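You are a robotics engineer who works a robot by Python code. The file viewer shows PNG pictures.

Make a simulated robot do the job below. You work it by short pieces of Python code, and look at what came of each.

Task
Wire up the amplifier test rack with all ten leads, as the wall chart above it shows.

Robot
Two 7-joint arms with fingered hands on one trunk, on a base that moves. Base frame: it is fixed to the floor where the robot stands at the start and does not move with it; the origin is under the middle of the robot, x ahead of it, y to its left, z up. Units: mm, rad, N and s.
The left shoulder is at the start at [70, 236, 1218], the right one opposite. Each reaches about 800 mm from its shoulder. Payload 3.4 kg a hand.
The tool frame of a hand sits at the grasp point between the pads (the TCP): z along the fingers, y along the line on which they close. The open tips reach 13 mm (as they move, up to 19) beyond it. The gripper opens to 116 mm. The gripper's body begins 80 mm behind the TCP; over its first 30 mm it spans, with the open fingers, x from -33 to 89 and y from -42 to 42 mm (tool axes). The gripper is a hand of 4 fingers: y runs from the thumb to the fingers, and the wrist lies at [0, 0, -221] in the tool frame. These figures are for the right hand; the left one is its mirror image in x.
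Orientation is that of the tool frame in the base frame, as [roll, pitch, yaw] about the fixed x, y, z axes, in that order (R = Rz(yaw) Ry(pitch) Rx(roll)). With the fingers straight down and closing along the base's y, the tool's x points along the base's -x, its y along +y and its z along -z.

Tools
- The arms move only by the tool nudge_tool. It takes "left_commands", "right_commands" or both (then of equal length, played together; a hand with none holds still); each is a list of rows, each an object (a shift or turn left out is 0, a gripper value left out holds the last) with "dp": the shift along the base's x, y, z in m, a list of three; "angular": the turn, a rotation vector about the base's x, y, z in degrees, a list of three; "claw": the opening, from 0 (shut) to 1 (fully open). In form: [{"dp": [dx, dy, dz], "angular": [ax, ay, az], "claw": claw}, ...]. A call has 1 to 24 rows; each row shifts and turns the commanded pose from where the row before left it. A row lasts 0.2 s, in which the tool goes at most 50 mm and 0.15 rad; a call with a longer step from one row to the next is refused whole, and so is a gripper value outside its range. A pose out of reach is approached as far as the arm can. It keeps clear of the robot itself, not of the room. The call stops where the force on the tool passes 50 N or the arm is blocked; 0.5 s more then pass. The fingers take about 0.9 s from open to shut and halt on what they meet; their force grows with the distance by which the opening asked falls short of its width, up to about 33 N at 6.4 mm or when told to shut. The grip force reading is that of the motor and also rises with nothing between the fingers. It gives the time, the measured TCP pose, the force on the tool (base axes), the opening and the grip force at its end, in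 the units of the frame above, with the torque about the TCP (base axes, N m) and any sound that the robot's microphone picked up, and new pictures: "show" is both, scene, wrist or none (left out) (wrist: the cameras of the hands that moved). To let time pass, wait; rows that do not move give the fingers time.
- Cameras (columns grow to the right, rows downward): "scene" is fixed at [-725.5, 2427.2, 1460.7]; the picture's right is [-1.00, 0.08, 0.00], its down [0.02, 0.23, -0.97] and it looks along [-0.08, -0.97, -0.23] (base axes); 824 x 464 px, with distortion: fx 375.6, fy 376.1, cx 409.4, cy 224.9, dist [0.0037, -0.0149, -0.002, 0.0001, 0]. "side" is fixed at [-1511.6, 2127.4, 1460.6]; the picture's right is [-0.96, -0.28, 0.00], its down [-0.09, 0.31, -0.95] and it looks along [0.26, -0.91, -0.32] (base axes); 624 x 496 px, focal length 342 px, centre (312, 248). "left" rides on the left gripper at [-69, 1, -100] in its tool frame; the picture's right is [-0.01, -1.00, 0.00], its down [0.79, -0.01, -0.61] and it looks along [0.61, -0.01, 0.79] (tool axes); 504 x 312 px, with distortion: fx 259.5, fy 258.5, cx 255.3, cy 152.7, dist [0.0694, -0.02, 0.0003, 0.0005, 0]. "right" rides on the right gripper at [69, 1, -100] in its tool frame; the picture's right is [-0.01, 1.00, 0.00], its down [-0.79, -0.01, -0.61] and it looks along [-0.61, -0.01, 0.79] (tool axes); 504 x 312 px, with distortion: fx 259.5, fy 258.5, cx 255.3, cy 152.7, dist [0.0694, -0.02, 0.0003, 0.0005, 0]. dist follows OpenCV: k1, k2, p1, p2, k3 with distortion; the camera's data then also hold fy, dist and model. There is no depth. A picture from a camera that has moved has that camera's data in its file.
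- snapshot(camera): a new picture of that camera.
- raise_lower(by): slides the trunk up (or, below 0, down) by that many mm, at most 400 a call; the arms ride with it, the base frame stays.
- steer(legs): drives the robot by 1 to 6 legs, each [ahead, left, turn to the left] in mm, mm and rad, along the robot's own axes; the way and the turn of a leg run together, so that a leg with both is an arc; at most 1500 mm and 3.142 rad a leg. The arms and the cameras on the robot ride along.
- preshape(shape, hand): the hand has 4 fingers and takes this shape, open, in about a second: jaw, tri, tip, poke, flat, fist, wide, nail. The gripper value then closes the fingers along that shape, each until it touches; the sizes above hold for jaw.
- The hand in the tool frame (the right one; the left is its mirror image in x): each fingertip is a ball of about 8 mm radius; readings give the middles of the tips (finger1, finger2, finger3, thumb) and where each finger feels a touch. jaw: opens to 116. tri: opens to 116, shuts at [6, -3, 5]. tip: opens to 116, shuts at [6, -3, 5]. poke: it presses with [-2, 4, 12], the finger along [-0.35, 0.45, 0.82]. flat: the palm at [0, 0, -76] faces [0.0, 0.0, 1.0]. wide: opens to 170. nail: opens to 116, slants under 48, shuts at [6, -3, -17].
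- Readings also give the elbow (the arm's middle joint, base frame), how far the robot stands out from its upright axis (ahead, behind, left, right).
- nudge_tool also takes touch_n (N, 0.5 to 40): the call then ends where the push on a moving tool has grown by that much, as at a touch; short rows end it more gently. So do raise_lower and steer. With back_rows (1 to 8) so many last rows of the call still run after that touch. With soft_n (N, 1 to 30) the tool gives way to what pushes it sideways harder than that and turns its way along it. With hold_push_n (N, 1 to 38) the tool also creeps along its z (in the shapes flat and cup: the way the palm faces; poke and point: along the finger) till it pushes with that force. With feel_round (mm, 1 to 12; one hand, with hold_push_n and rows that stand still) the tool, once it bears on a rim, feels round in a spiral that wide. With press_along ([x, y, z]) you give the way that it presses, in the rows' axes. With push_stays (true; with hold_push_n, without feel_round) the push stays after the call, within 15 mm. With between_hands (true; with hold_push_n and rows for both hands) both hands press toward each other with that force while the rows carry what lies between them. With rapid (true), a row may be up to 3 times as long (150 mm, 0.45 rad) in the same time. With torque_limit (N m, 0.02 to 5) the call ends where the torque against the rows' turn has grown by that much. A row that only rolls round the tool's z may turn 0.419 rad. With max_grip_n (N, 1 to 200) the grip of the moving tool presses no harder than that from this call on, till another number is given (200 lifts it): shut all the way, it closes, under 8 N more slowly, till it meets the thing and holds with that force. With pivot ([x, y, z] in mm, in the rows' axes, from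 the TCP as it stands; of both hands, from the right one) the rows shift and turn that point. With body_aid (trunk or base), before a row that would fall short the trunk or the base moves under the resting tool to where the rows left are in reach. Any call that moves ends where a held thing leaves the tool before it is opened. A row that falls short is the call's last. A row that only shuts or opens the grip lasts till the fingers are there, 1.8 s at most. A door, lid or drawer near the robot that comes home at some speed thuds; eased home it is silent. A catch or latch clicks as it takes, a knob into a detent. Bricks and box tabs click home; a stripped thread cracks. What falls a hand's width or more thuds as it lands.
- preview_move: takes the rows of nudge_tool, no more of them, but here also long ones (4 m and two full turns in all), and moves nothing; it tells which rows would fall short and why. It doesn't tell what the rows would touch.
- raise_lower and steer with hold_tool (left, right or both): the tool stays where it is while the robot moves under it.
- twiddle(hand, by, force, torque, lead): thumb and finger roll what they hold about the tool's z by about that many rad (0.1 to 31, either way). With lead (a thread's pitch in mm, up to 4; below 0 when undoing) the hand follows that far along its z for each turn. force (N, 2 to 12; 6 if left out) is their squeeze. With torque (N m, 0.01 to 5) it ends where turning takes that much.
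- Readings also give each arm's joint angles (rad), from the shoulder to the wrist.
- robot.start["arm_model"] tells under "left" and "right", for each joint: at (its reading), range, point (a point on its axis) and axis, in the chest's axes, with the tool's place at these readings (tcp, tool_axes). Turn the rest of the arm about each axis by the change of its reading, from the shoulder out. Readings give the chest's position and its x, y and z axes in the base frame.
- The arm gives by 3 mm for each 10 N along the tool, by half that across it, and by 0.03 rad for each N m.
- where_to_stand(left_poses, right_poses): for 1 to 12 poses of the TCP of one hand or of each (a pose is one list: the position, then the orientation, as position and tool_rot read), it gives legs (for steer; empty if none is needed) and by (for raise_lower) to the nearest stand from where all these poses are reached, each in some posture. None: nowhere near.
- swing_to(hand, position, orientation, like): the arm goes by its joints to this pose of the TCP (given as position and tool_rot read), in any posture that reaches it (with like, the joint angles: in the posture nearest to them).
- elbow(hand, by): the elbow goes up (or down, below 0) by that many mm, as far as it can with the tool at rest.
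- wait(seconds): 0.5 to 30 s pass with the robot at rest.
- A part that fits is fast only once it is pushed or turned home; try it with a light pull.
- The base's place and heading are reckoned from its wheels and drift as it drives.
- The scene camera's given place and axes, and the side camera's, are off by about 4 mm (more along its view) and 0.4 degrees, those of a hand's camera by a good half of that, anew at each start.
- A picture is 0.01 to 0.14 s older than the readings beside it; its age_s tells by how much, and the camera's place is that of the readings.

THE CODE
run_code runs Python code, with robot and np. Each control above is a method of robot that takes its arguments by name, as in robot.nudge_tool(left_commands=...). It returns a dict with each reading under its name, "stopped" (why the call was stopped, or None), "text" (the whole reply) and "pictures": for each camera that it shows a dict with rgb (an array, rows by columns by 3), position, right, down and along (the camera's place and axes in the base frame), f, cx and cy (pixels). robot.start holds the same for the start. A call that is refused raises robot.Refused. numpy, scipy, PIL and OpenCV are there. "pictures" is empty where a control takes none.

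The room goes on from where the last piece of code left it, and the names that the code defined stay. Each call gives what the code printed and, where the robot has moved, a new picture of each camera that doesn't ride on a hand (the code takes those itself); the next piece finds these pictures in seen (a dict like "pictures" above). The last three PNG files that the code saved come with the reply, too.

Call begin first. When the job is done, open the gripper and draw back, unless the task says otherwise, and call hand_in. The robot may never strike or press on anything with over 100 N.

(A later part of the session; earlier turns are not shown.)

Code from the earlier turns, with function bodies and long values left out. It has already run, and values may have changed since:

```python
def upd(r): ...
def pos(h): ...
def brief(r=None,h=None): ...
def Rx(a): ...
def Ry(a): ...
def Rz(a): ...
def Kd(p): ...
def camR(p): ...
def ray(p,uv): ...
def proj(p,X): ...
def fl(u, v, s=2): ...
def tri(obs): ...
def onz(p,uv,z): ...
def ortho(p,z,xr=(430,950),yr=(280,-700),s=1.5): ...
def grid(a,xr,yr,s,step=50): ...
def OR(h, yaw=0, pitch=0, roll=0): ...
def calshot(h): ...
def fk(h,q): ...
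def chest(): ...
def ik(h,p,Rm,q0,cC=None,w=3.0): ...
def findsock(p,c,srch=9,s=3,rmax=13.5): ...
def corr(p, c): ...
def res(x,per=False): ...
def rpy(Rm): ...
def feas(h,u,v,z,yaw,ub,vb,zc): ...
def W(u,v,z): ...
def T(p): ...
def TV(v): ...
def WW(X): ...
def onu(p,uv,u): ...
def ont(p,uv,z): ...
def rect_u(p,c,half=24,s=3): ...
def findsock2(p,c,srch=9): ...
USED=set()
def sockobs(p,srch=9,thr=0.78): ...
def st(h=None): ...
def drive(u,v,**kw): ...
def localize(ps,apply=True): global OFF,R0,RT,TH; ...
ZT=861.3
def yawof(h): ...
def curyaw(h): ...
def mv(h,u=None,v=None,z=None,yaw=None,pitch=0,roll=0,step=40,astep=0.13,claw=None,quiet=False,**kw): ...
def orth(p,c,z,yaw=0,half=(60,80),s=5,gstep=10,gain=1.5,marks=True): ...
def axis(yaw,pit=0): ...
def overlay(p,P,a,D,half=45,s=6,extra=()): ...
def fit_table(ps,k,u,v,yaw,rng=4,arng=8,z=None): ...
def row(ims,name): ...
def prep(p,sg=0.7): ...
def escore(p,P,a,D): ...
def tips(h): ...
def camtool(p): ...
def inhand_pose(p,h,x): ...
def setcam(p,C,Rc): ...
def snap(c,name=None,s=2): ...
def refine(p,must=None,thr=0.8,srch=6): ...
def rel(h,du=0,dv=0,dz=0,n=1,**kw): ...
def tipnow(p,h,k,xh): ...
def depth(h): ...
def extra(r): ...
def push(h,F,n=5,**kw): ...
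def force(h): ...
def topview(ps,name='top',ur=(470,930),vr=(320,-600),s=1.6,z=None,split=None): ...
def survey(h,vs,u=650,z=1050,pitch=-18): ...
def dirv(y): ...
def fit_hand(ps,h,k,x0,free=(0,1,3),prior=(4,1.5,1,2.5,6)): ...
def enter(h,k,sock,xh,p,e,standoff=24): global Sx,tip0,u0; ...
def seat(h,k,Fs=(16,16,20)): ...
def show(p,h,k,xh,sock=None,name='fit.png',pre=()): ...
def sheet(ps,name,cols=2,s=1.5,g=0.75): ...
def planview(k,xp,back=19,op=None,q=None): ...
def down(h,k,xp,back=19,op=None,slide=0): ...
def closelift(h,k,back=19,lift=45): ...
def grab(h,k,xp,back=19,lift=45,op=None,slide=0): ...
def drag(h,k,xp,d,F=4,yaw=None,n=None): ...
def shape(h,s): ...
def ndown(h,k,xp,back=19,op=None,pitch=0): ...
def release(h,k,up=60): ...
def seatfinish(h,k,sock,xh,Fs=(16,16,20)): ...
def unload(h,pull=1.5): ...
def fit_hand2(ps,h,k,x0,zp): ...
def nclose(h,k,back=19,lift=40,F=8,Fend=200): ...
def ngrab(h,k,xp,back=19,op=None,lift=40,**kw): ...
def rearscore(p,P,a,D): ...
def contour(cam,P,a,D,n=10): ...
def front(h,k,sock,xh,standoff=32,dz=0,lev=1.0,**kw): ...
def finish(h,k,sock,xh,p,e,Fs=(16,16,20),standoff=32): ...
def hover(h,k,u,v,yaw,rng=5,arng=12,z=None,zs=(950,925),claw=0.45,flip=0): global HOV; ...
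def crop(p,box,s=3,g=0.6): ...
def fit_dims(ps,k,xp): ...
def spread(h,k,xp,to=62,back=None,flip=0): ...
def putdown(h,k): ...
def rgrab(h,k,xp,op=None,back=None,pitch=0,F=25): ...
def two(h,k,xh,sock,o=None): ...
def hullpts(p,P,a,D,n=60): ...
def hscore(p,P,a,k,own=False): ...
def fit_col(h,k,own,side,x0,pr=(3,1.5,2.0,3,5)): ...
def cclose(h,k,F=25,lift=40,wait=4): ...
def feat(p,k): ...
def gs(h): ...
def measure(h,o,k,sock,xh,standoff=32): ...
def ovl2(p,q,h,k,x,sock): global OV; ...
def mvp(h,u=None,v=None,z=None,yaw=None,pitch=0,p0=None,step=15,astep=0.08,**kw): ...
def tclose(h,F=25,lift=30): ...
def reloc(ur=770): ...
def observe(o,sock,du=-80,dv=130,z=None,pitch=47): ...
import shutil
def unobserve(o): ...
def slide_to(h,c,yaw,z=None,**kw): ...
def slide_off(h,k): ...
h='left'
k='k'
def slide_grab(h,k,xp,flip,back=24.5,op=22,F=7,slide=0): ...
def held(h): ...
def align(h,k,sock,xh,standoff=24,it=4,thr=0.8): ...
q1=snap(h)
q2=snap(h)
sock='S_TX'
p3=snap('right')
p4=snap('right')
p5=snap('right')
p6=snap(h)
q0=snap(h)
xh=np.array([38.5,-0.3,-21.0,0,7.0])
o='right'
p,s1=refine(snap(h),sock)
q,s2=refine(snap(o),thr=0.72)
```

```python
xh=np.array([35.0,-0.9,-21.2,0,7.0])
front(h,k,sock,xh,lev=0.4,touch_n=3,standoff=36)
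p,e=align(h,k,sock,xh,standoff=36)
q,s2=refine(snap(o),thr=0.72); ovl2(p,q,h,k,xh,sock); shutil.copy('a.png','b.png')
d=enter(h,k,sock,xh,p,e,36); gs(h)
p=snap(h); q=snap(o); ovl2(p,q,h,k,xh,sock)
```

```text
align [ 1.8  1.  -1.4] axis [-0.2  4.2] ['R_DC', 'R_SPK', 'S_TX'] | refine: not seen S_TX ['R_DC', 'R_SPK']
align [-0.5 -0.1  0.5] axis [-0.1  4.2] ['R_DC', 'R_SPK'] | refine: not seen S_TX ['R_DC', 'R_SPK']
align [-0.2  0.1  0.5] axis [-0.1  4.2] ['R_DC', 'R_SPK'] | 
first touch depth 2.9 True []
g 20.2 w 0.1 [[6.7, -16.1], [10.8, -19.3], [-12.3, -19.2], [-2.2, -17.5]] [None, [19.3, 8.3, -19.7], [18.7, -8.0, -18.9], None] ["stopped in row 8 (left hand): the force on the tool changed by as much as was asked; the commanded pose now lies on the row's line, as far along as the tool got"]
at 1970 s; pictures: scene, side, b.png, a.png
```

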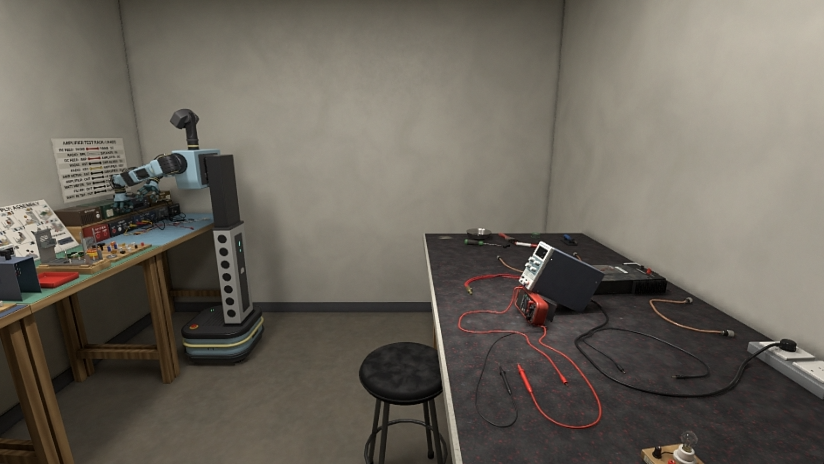

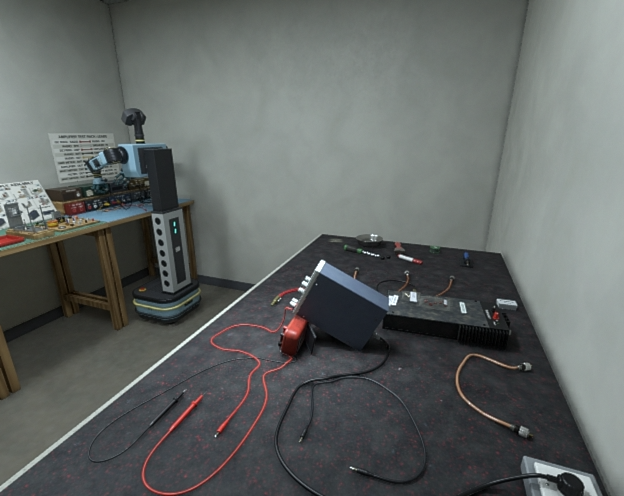

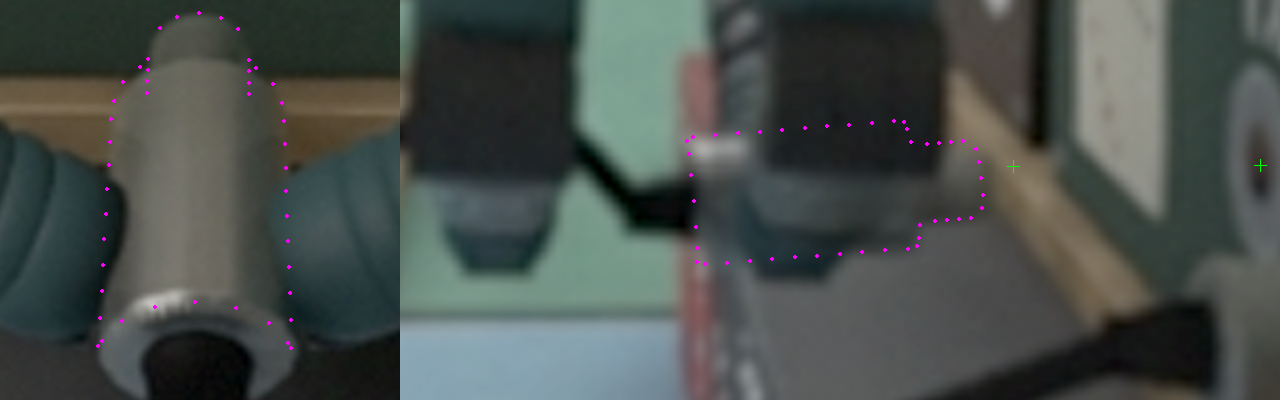

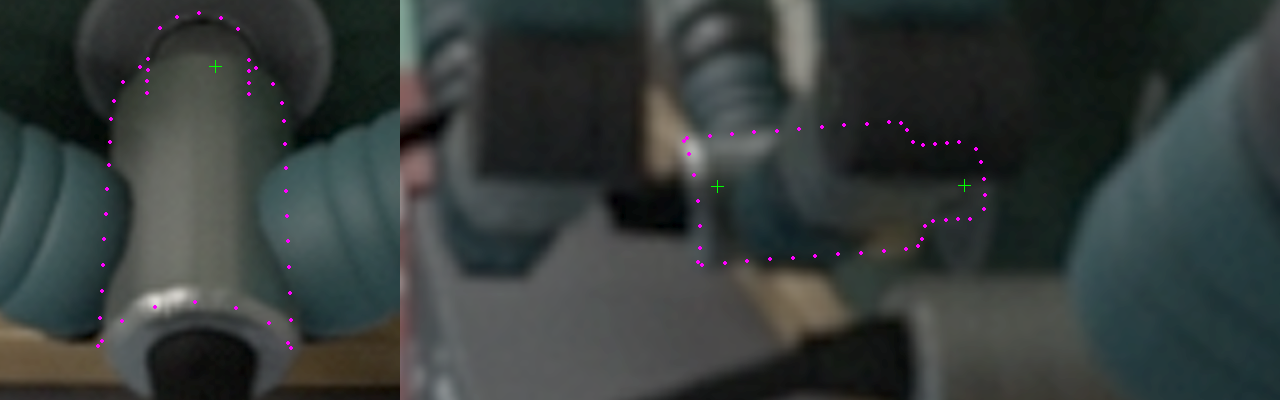

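```python
rel(o,du=-40,dv=-30,dz=20,n=3); mv(o,740,-300,1060,yaw=0)
r=push(h,7,n=6)
upd(robot.nudge_tool(left_commands=[{'claw':0}],max_grip_n=200)); gs(h)
ok=seat(h,k); gs(h); show(snap(h),h,k,xh,sock)
```

```text
push 7 depth 5.4 F [-3.8  0.9 -0.6] T [922.3 -13.7 976.5] []
g 33.0 w 0.1 [[6.7, -16.1], [9.9, -19.9], [-12.3, -19.2], [-2.0, -18.0]] [None, [19.3, 8.1, -19.0], [18.5, -7.8, -18.8], None] []
push 16 depth 10.2 F [-10.1   1.4  -0.1] T [927.1 -14.6 977.8] ['heard: snap']
push 14 depth 12.5 F [-12.3   2.2   0.6] T [929.4 -14.6 978.9] []
g 32.6 w 0.1 [[6.7, -16.1], [9.9, -19.9], [-12.3, -19.2], [-2.0, -18.0]] [None, [19.5, 7.7, -19.0], [19.6, -8.4, -19.2], None] []
at 1981 s; pictures: scene, side, fit.png
```

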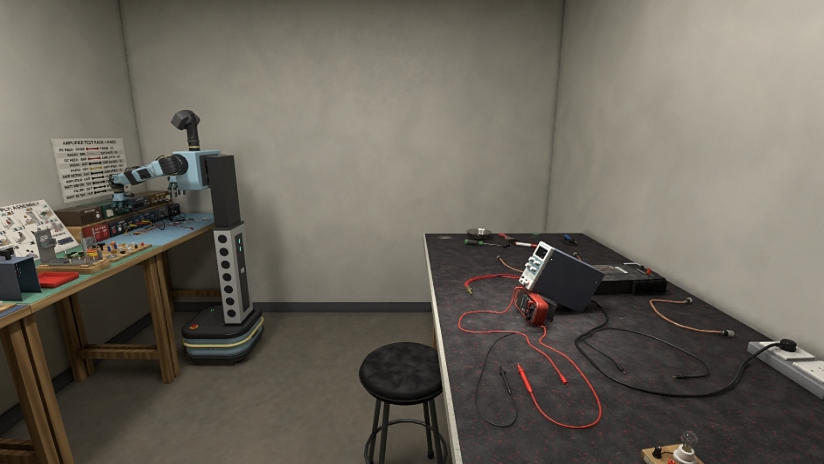

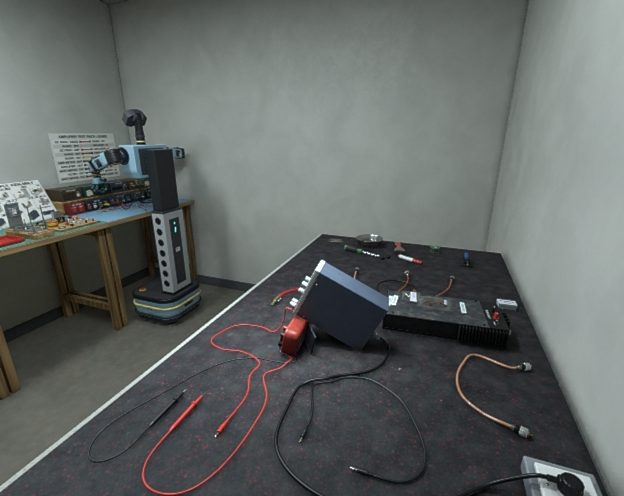

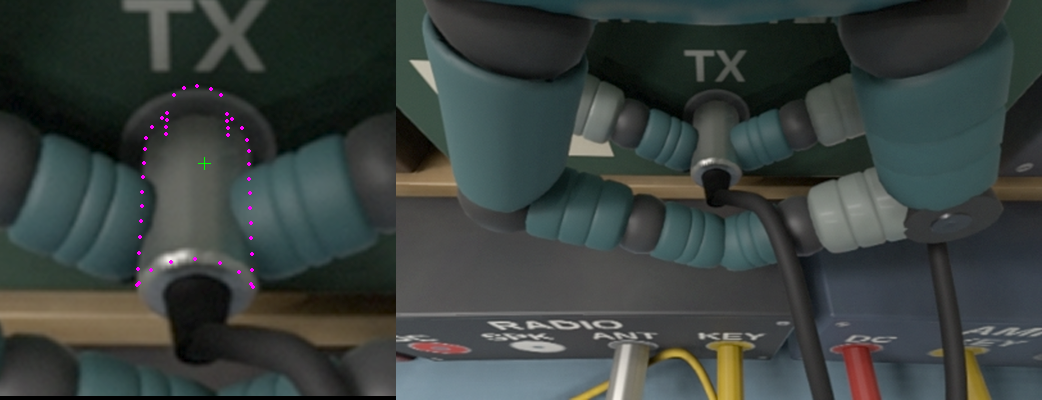

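```python
print('held',unload(h)); USED.add(sock)
upd(robot.nudge_tool(left_commands=[{'claw':25/116}]+[{'dp':[0,0,0]}]*2))
rel(h,du=-4,dz=3,n=2,touch_n=3)
upd(robot.nudge_tool(left_commands=[{'claw':c/116} for c in (35,45,55,62)]+[{'dp':[0,0,0]}]*2)); print(force(h)); p0=snap(h)
r=rel(h,du=-4,dz=25,n=5,touch_n=2.5); print(r['stopped'],force(h)); p1=snap(h)
sheet([p0,p1],'a.png')
```

```text
pull [ 3.8 -1.1  1.8] depth 9.6
push 8 depth 10.4 F [-7.4  1.1  1.7] T [927.4 -15.5 978.4] []
held True
[ 0.094 -0.173  0.21 ]
None [0.296 0.063 0.2  ]
at 1995 s; pictures: scene, side, a.png
```

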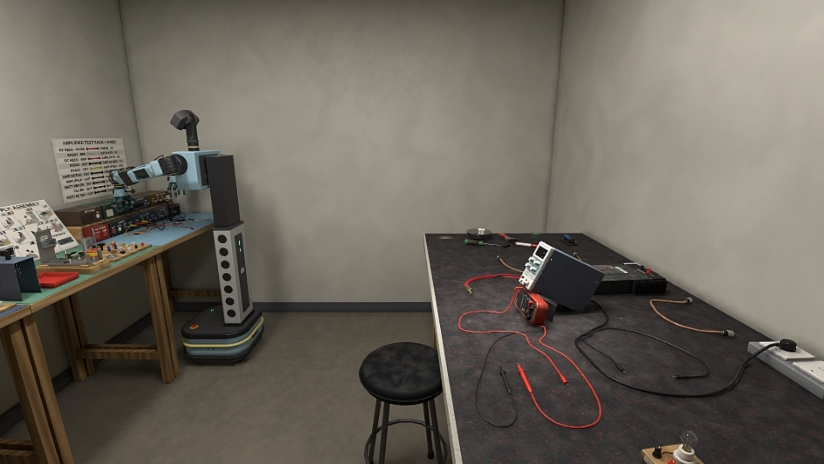

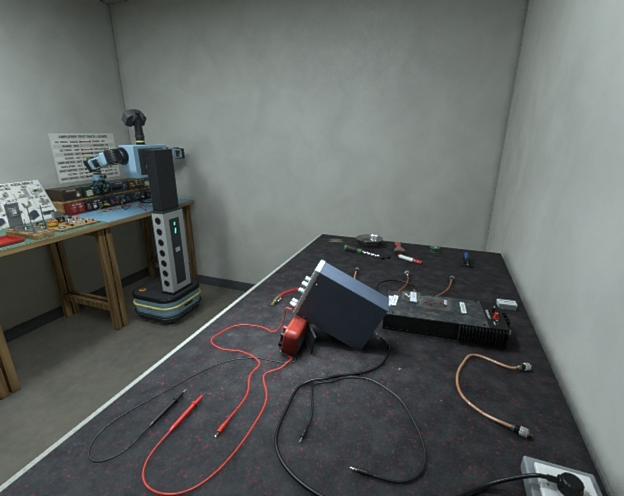

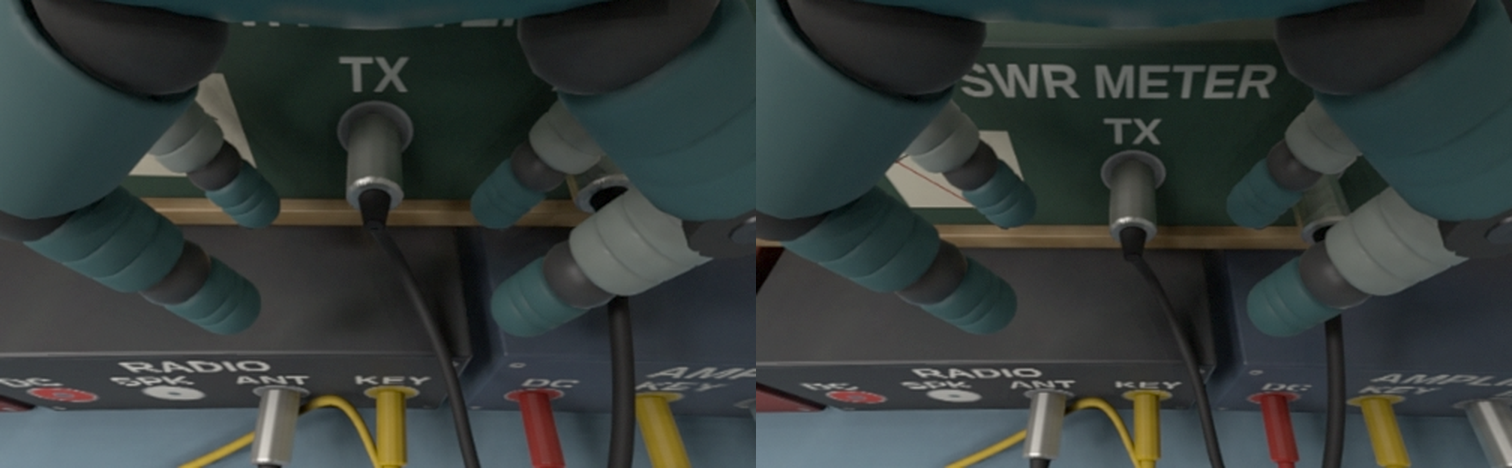

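```python
mv(h,880,20,1085,yaw=0,claw=0.5); mv(h,900,30,1085,yaw=-90); mv(h,945,10,1085,yaw=-90,claw=0.6,touch_n=3); st(h)
p=snap(h)
im=orth(p,(945,-45),997,0,half=(35,60),s=9,gain=1.7,gstep=10); row([im,crop(p,(0,0,504,312),1,0.7)],'a.png')
```

```text
left T [ 945.3    8.7 1085.7] elb [ 706.  201. 1282.] F [ 0.8 -0.  -0.4] w 69.5 g 0.1 q [ 1.49 -0.01 -1.33  0.78  1.34 -1.68 -2.38]
t 2001.8 stop None chest z 1297.2
at 2002 s; pictures: scene, side, a.png
```

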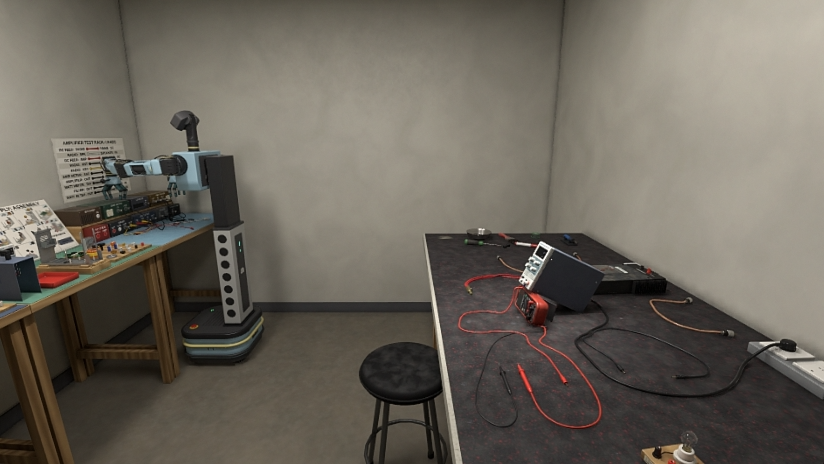

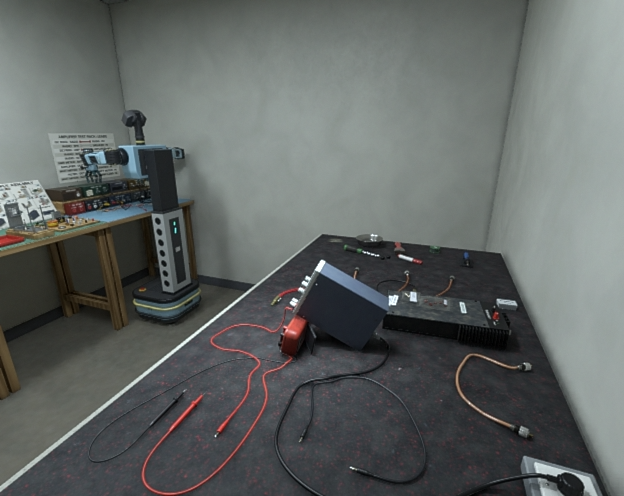

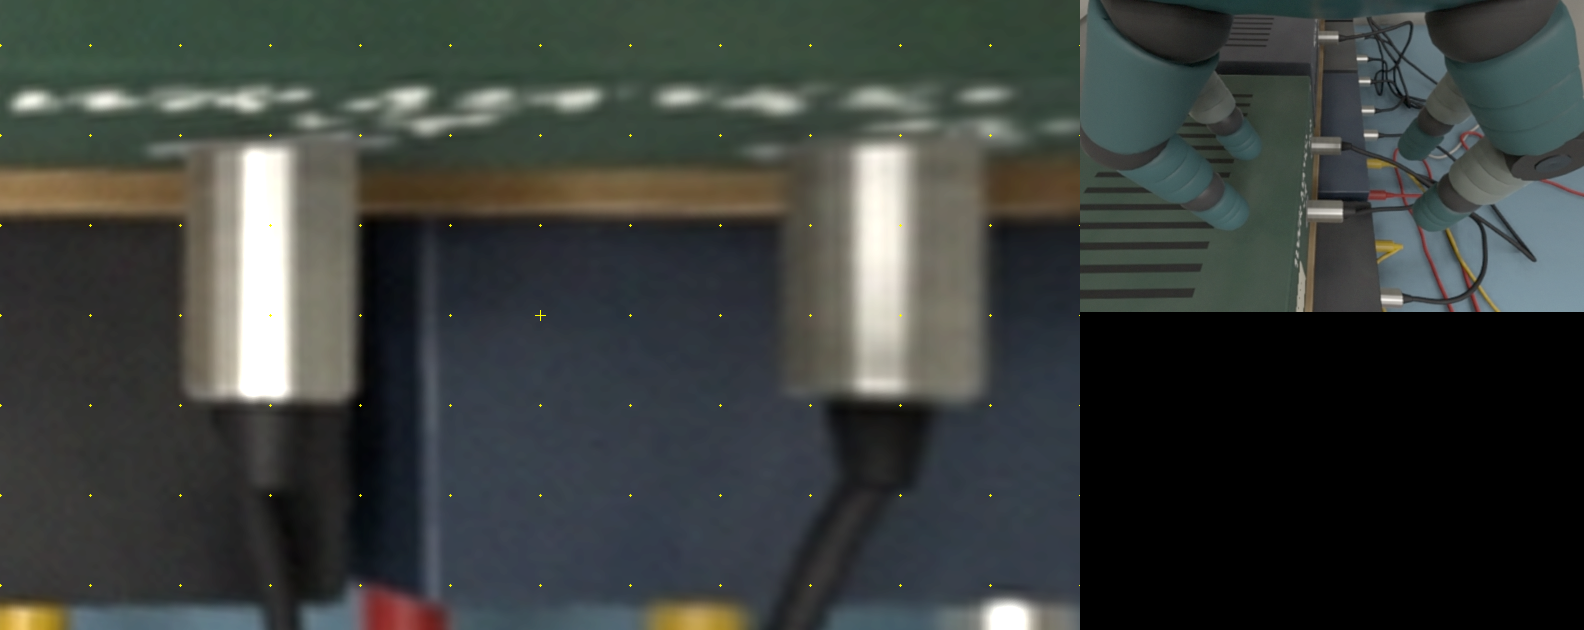

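```python
mv(h,860,60,1085,yaw=-60); mv(h,760,110,1060,yaw=0)
pl=survey('left',[110],z=1040,u=660); 
topview(pl,ur=(560,930),vr=(320,-120),s=2.5)
mv(h,790,120,990,yaw=-90,claw=0.7); p=snap(h)
row([orth(p,(805,80),ZT+6,0,half=(55,60),s=5,gain=1.4),crop(p,(0,0,504,312),1.4,0.75)],'a.png')
```

```text
at 2015 s; pictures: scene, side, top.png, a.png
```

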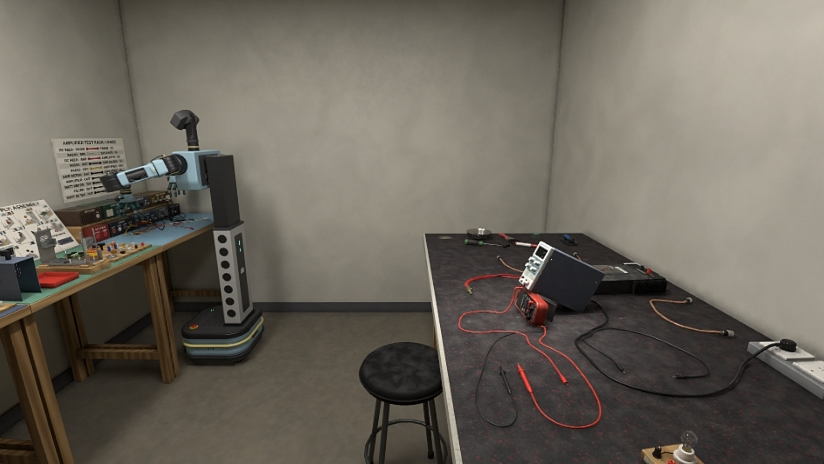

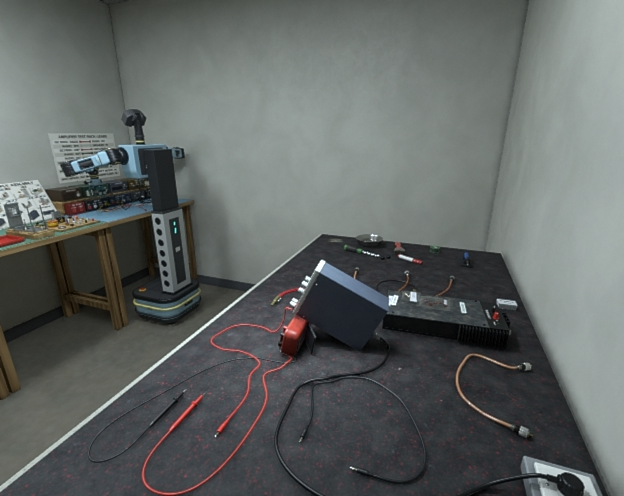

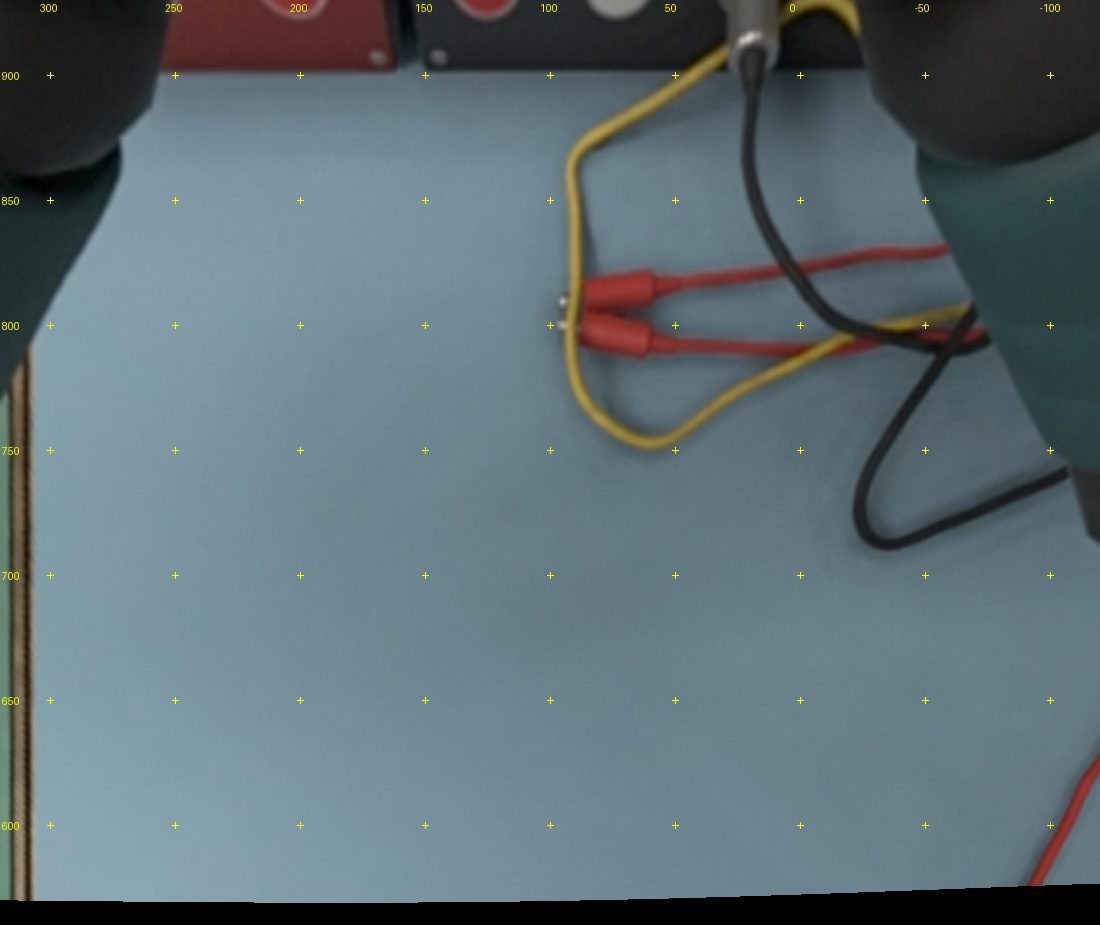

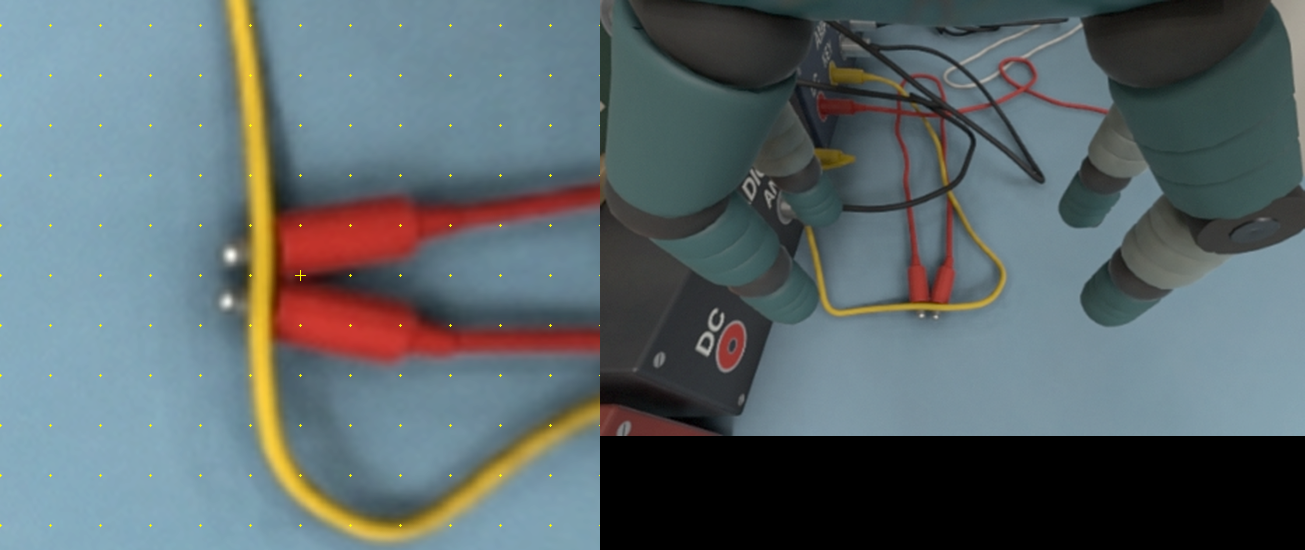

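```python
k='r'; shape(h,'jaw')
mv(h,785,60,1020,yaw=0,claw=0.45); mv(h,790,40,990,yaw=85); mv(h,790,40,950,yaw=85,touch_n=3,step=15); p=snap(h)
x2,i2=fit_table([p],k,795,72,78,3,6); x1,i1=fit_table([p],k,812.5,71,98,3,6)
row([orth(p,(800,50),ZT+5,0,half=(55,60),s=5,gain=1.4),i2[0].resize((400,400)),i1[0].resize((400,400))],'a.png'); sheet([p],'b.png')
```

```text
plug centre [794.   74.1  78.7] score 5.46
plug centre [811.3  71.8  97.3] score 4.64
at 2023 s; pictures: scene, side, a.png, b.png
```

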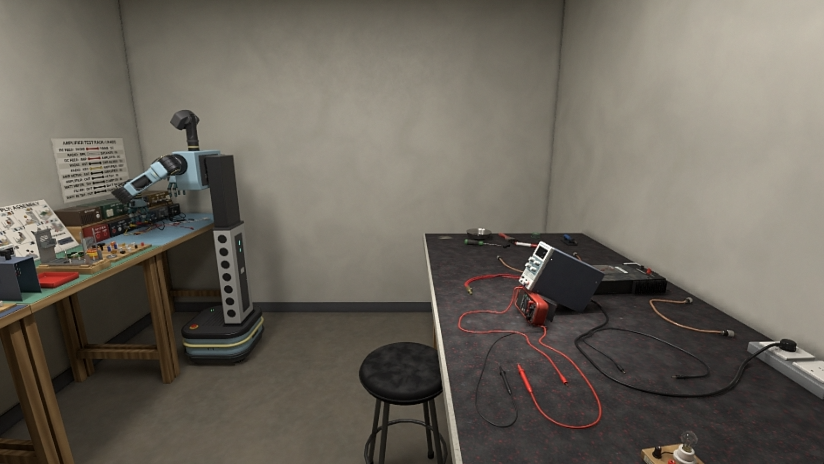

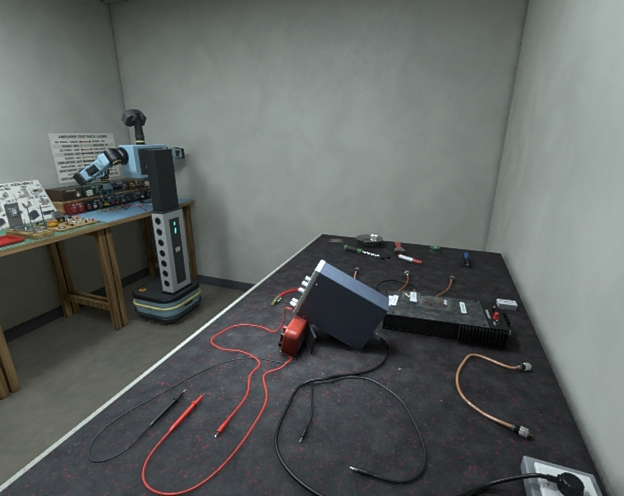

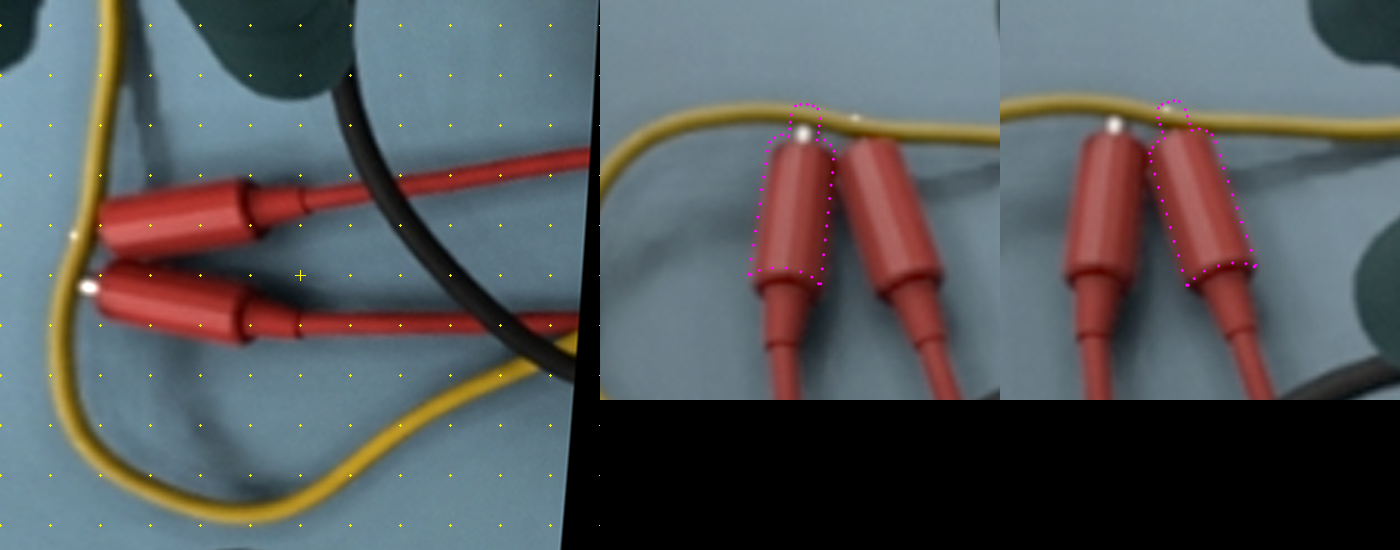

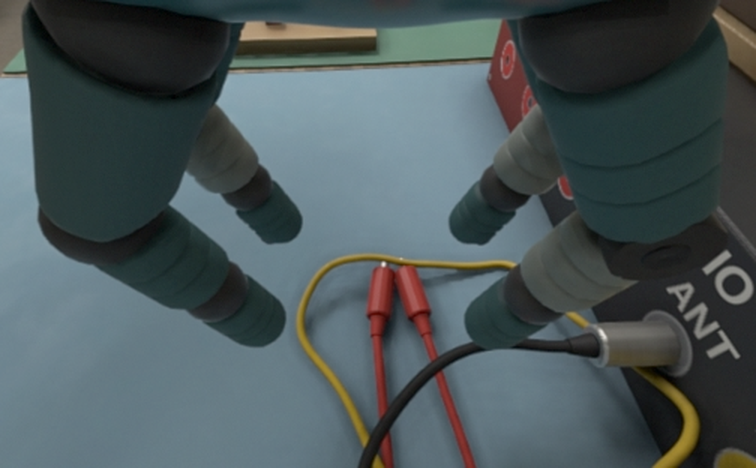

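```python
c=np.array([790.2,53.0]); yw=84; t=c-dirv(yw)*17.5
upd(robot.nudge_tool(left_commands=[{'claw':12/116}]+[{'dp':[0,0,0]}]))
r=mv(h,t[0],t[1],905,yaw=yw,pitch=-12,step=12,touch_n=3)
r=mv(h,t[0],t[1],888,yaw=yw,pitch=-12,step=6,touch_n=3); p0=snap(h)
e=t-T(p0['tp'])[:2]; print(e)
if np.linalg.norm(e)>1: rel(h,*(e*0.7),0)
r=upd(robot.nudge_tool(left_commands=[{'dp':[0,0,-0.002]}]*8,touch_n=3)); st(h); gs(h); p1=snap(h)
row([crop(x,(130,60,374,290),2.6,0.75) for x in (p0,p1)],'a.png')
```

```text
[-1.313 -0.466]
left T [791.3  33.8 877.4] elb [ 617.  331. 1126.] F [ 0.1 -0.5  2.1] w 12.5 g 0.0 q [ 0.78  0.47 -1.24  1.62  1.01 -1.36  0.92]
t 2030.5 stop stopped in row 7 (left hand): the force on the tool changed by as much as was asked; the commanded pose now lies on the row's line, as far along as the tool got chest z 1300.5
g 0.0 w 12.5 [[15.1, 4.5], [14.0, 4.4], [-13.8, 4.3], [-14.1, 5.2]] [None, None, [22.3, -15.1, 14.0], None] ["stopped in row 7 (left hand): the force on the tool changed by as much as was asked; the commanded pose now lies on the row's line, as far along as the tool got"]
at 2030 s; pictures: scene, side, a.png
```

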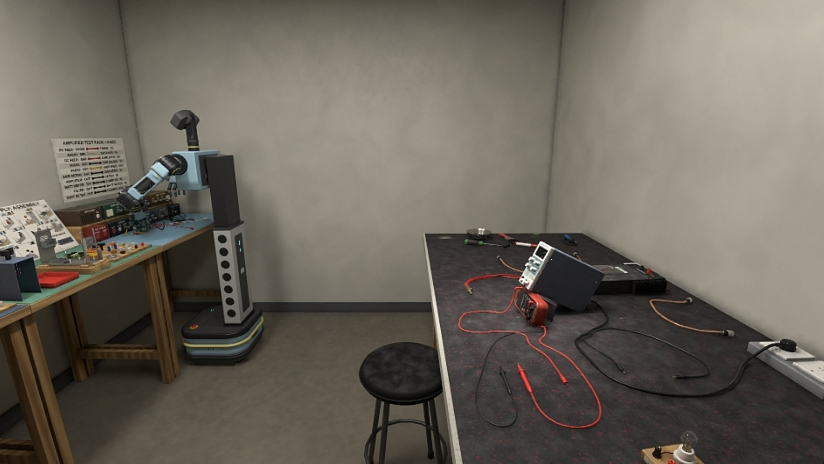

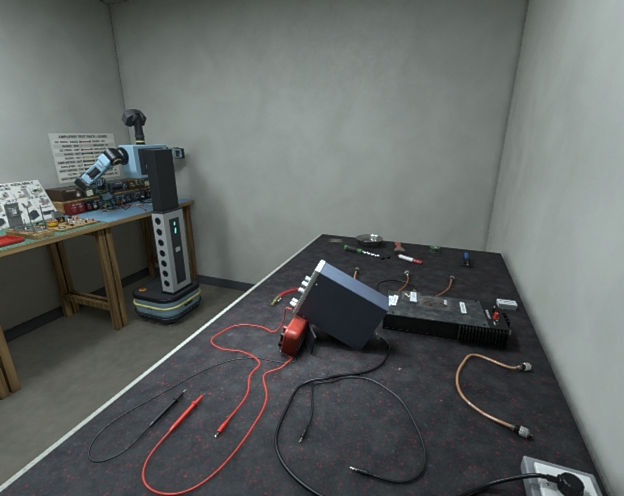

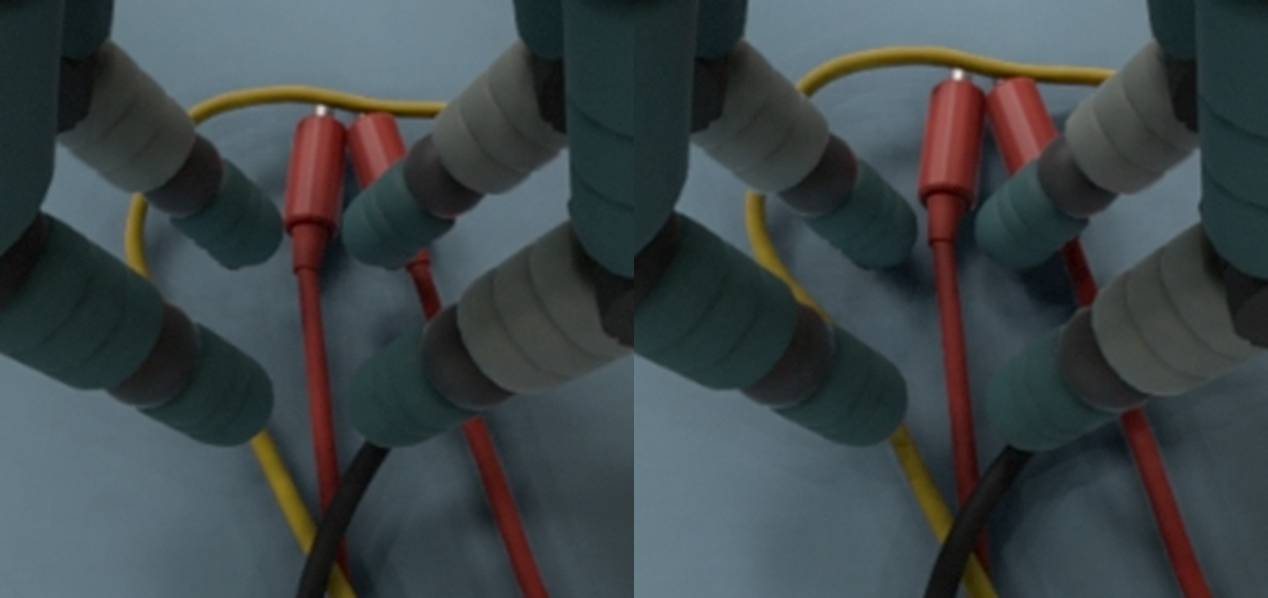

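```python
rel(h,dz=0.8); rel(h,*(dirv(84)*3.5),0,touch_n=3)
upd(robot.nudge_tool(left_commands=[{'claw':0}]+[{'dp':[0,0,0]}]*3,max_grip_n=10)); gs(h); p0=snap(h)
rel(h,du=-8,dv=-14,dz=2,n=4,touch_n=3); p1=snap(h)
rel(h,dz=32,n=5,touch_n=3); gs(h); p2=snap(h)
row([crop(x,(130,60,374,290),2,0.75) for x in (p0,p1,p2)],'a.png')
```

```text
g 5.4 w 0.0 [[8.2, 5.9], [4.6, 2.3], [-5.2, 3.1], [-2.3, 6.3]] [None, [22.1, 2.3, 7.2], [22.3, -0.6, 6.6], None] []
g 10.3 w 0.0 [[6.9, 6.5], [4.9, 3.4], [-4.8, 3.3], [-4.9, 5.9]] None []
at 2038 s; pictures: scene, side, a.png
```

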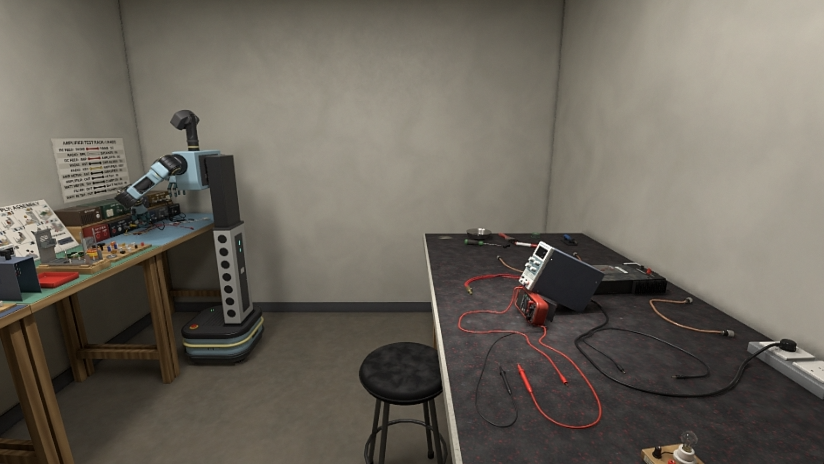

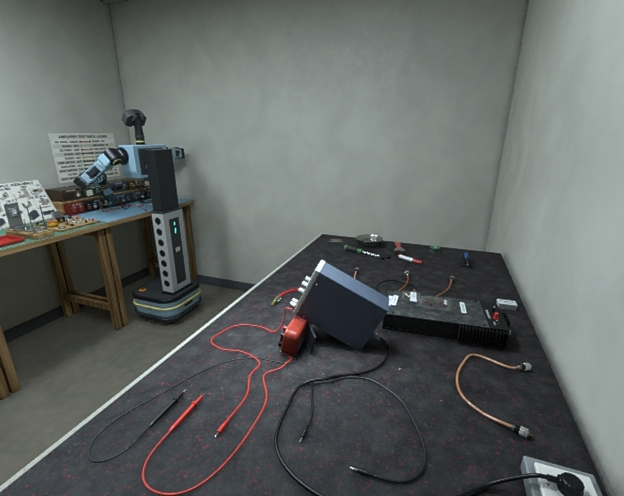

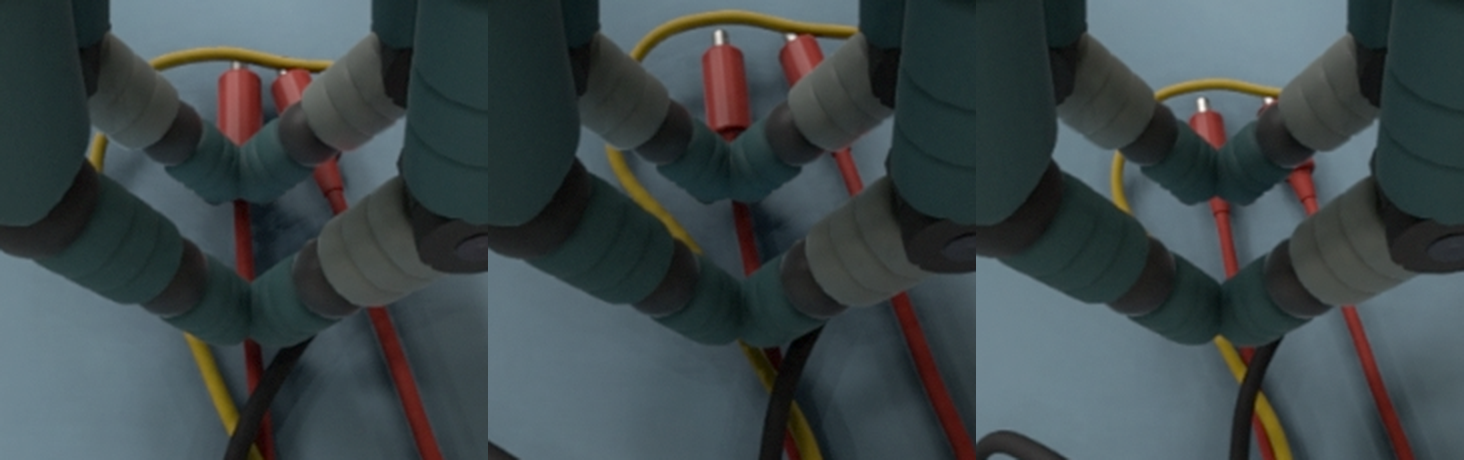

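```python
upd(robot.nudge_tool(left_commands=[{'claw':0.45}],max_grip_n=200))
mv(h,790,40,950,yaw=88,touch_n=3,step=15); p=snap(h)
x2,i2=fit_table([p],k,786,68,90,6,10); x1,i1=fit_table([p],k,811.5,71,98,3,6)
row([orth(p,(800,50),ZT+5,0,half=(55,60),s=5,gain=1.4),i2[0].resize((400,400)),i1[0].resize((400,400))],'a.png')
```

```text
plug centre [785.3  71.3  93.6] score 5.41
plug centre [811.9  74.9 100.5] score 5.87
at 2041 s; pictures: scene, side, a.png
```

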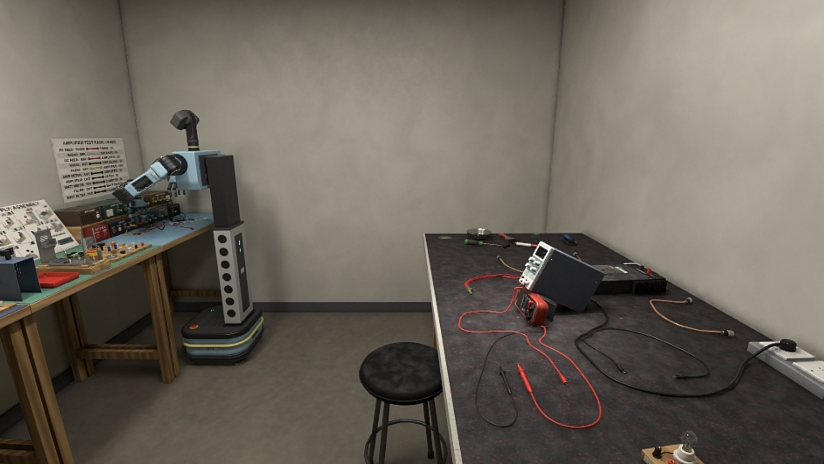

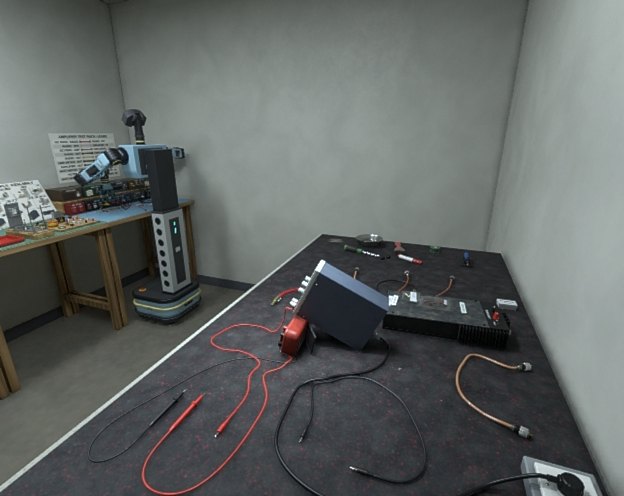

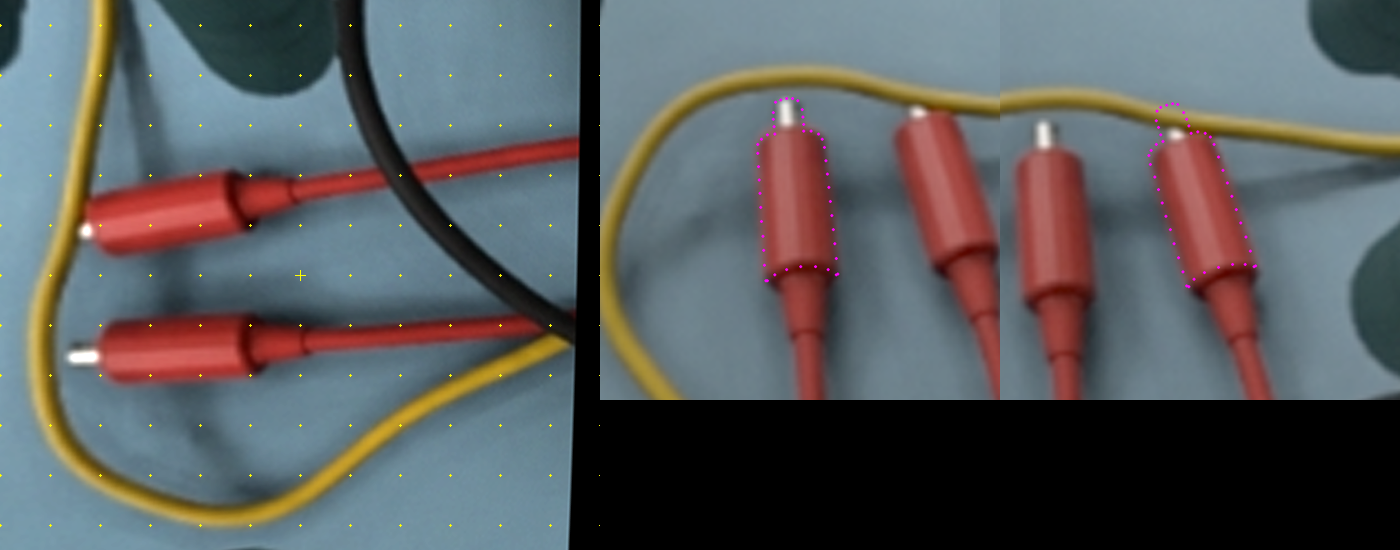

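```python
def jdown(h,c,yw,op,pitch=-12):
    shape(h,'jaw'); t=np.array(c)-dirv(yw)*(19*np.cos(np.radians(pitch))+5*np.sin(np.radians(pitch)))
    upd(robot.nudge_tool(**{h+'_commands':[{'claw':op/116}]+[{'dp':[0,0,0]}]}))
    r=mv(h,t[0],t[1],910,yaw=yw,pitch=pitch,step=12,touch_n=3)
    r=mv(h,t[0],t[1],892,yaw=yw,pitch=pitch,step=6,touch_n=3); p0=snap(h)
    e=t-T(p0['tp'])[:2]
    if np.linalg.norm(e)>1: rel(h,*(e*0.7),0)
    r=upd(robot.nudge_tool(**{h+'_commands':[{'dp':[0,0,-0.002]}]*11},touch_n=3)); print('jdown z',round(T(snap(h)['tp'])[2],1),'expected',round(873.3-19*np.sin(np.radians(pitch)),1)); gs(h)
c=x2[:2]+dirv(x2[2])*(13.75-19)
jdown(h,c,93,16.5); p0=snap(h)
rel(h,dz=1.0); rel(h,du=-10,n=4,touch_n=4)
upd(robot.nudge_tool(left_commands=[{'claw':o_/116} for o_ in (22,28,34,41)]+[{'dp':[0,0,0]}])); p1=snap(h)
upd(robot.nudge_tool(left_commands=[{'claw':32/116}])); rel(h,dz=45,n=4,touch_n=3)
mv(h,790,40,950,yaw=88,touch_n=3,step=15,claw=0.45); p=snap(h)
row([crop(x,(130,60,374,290),1.8,0.75) for x in (p0,p1)]+[orth(p,(795,55),ZT+5,0,half=(55,60),s=4,gain=1.4)],'a.png')
```

```text
jdown z 878.9 expected 877.3
g 0.1 w 16.9 [[15.6, 4.9], [17.4, 4.7], [-15.6, 4.8], [-16.4, 3.6]] [None, [19.8, 24.6, 6.3], [22.8, -16.4, 13.5], None] ["stopped in row 10 (left hand): the force on the tool changed by as much as was asked; the commanded pose now lies on the row's line, as far along as the tool got"]
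at 2057 s; pictures: scene, side, a.png
```

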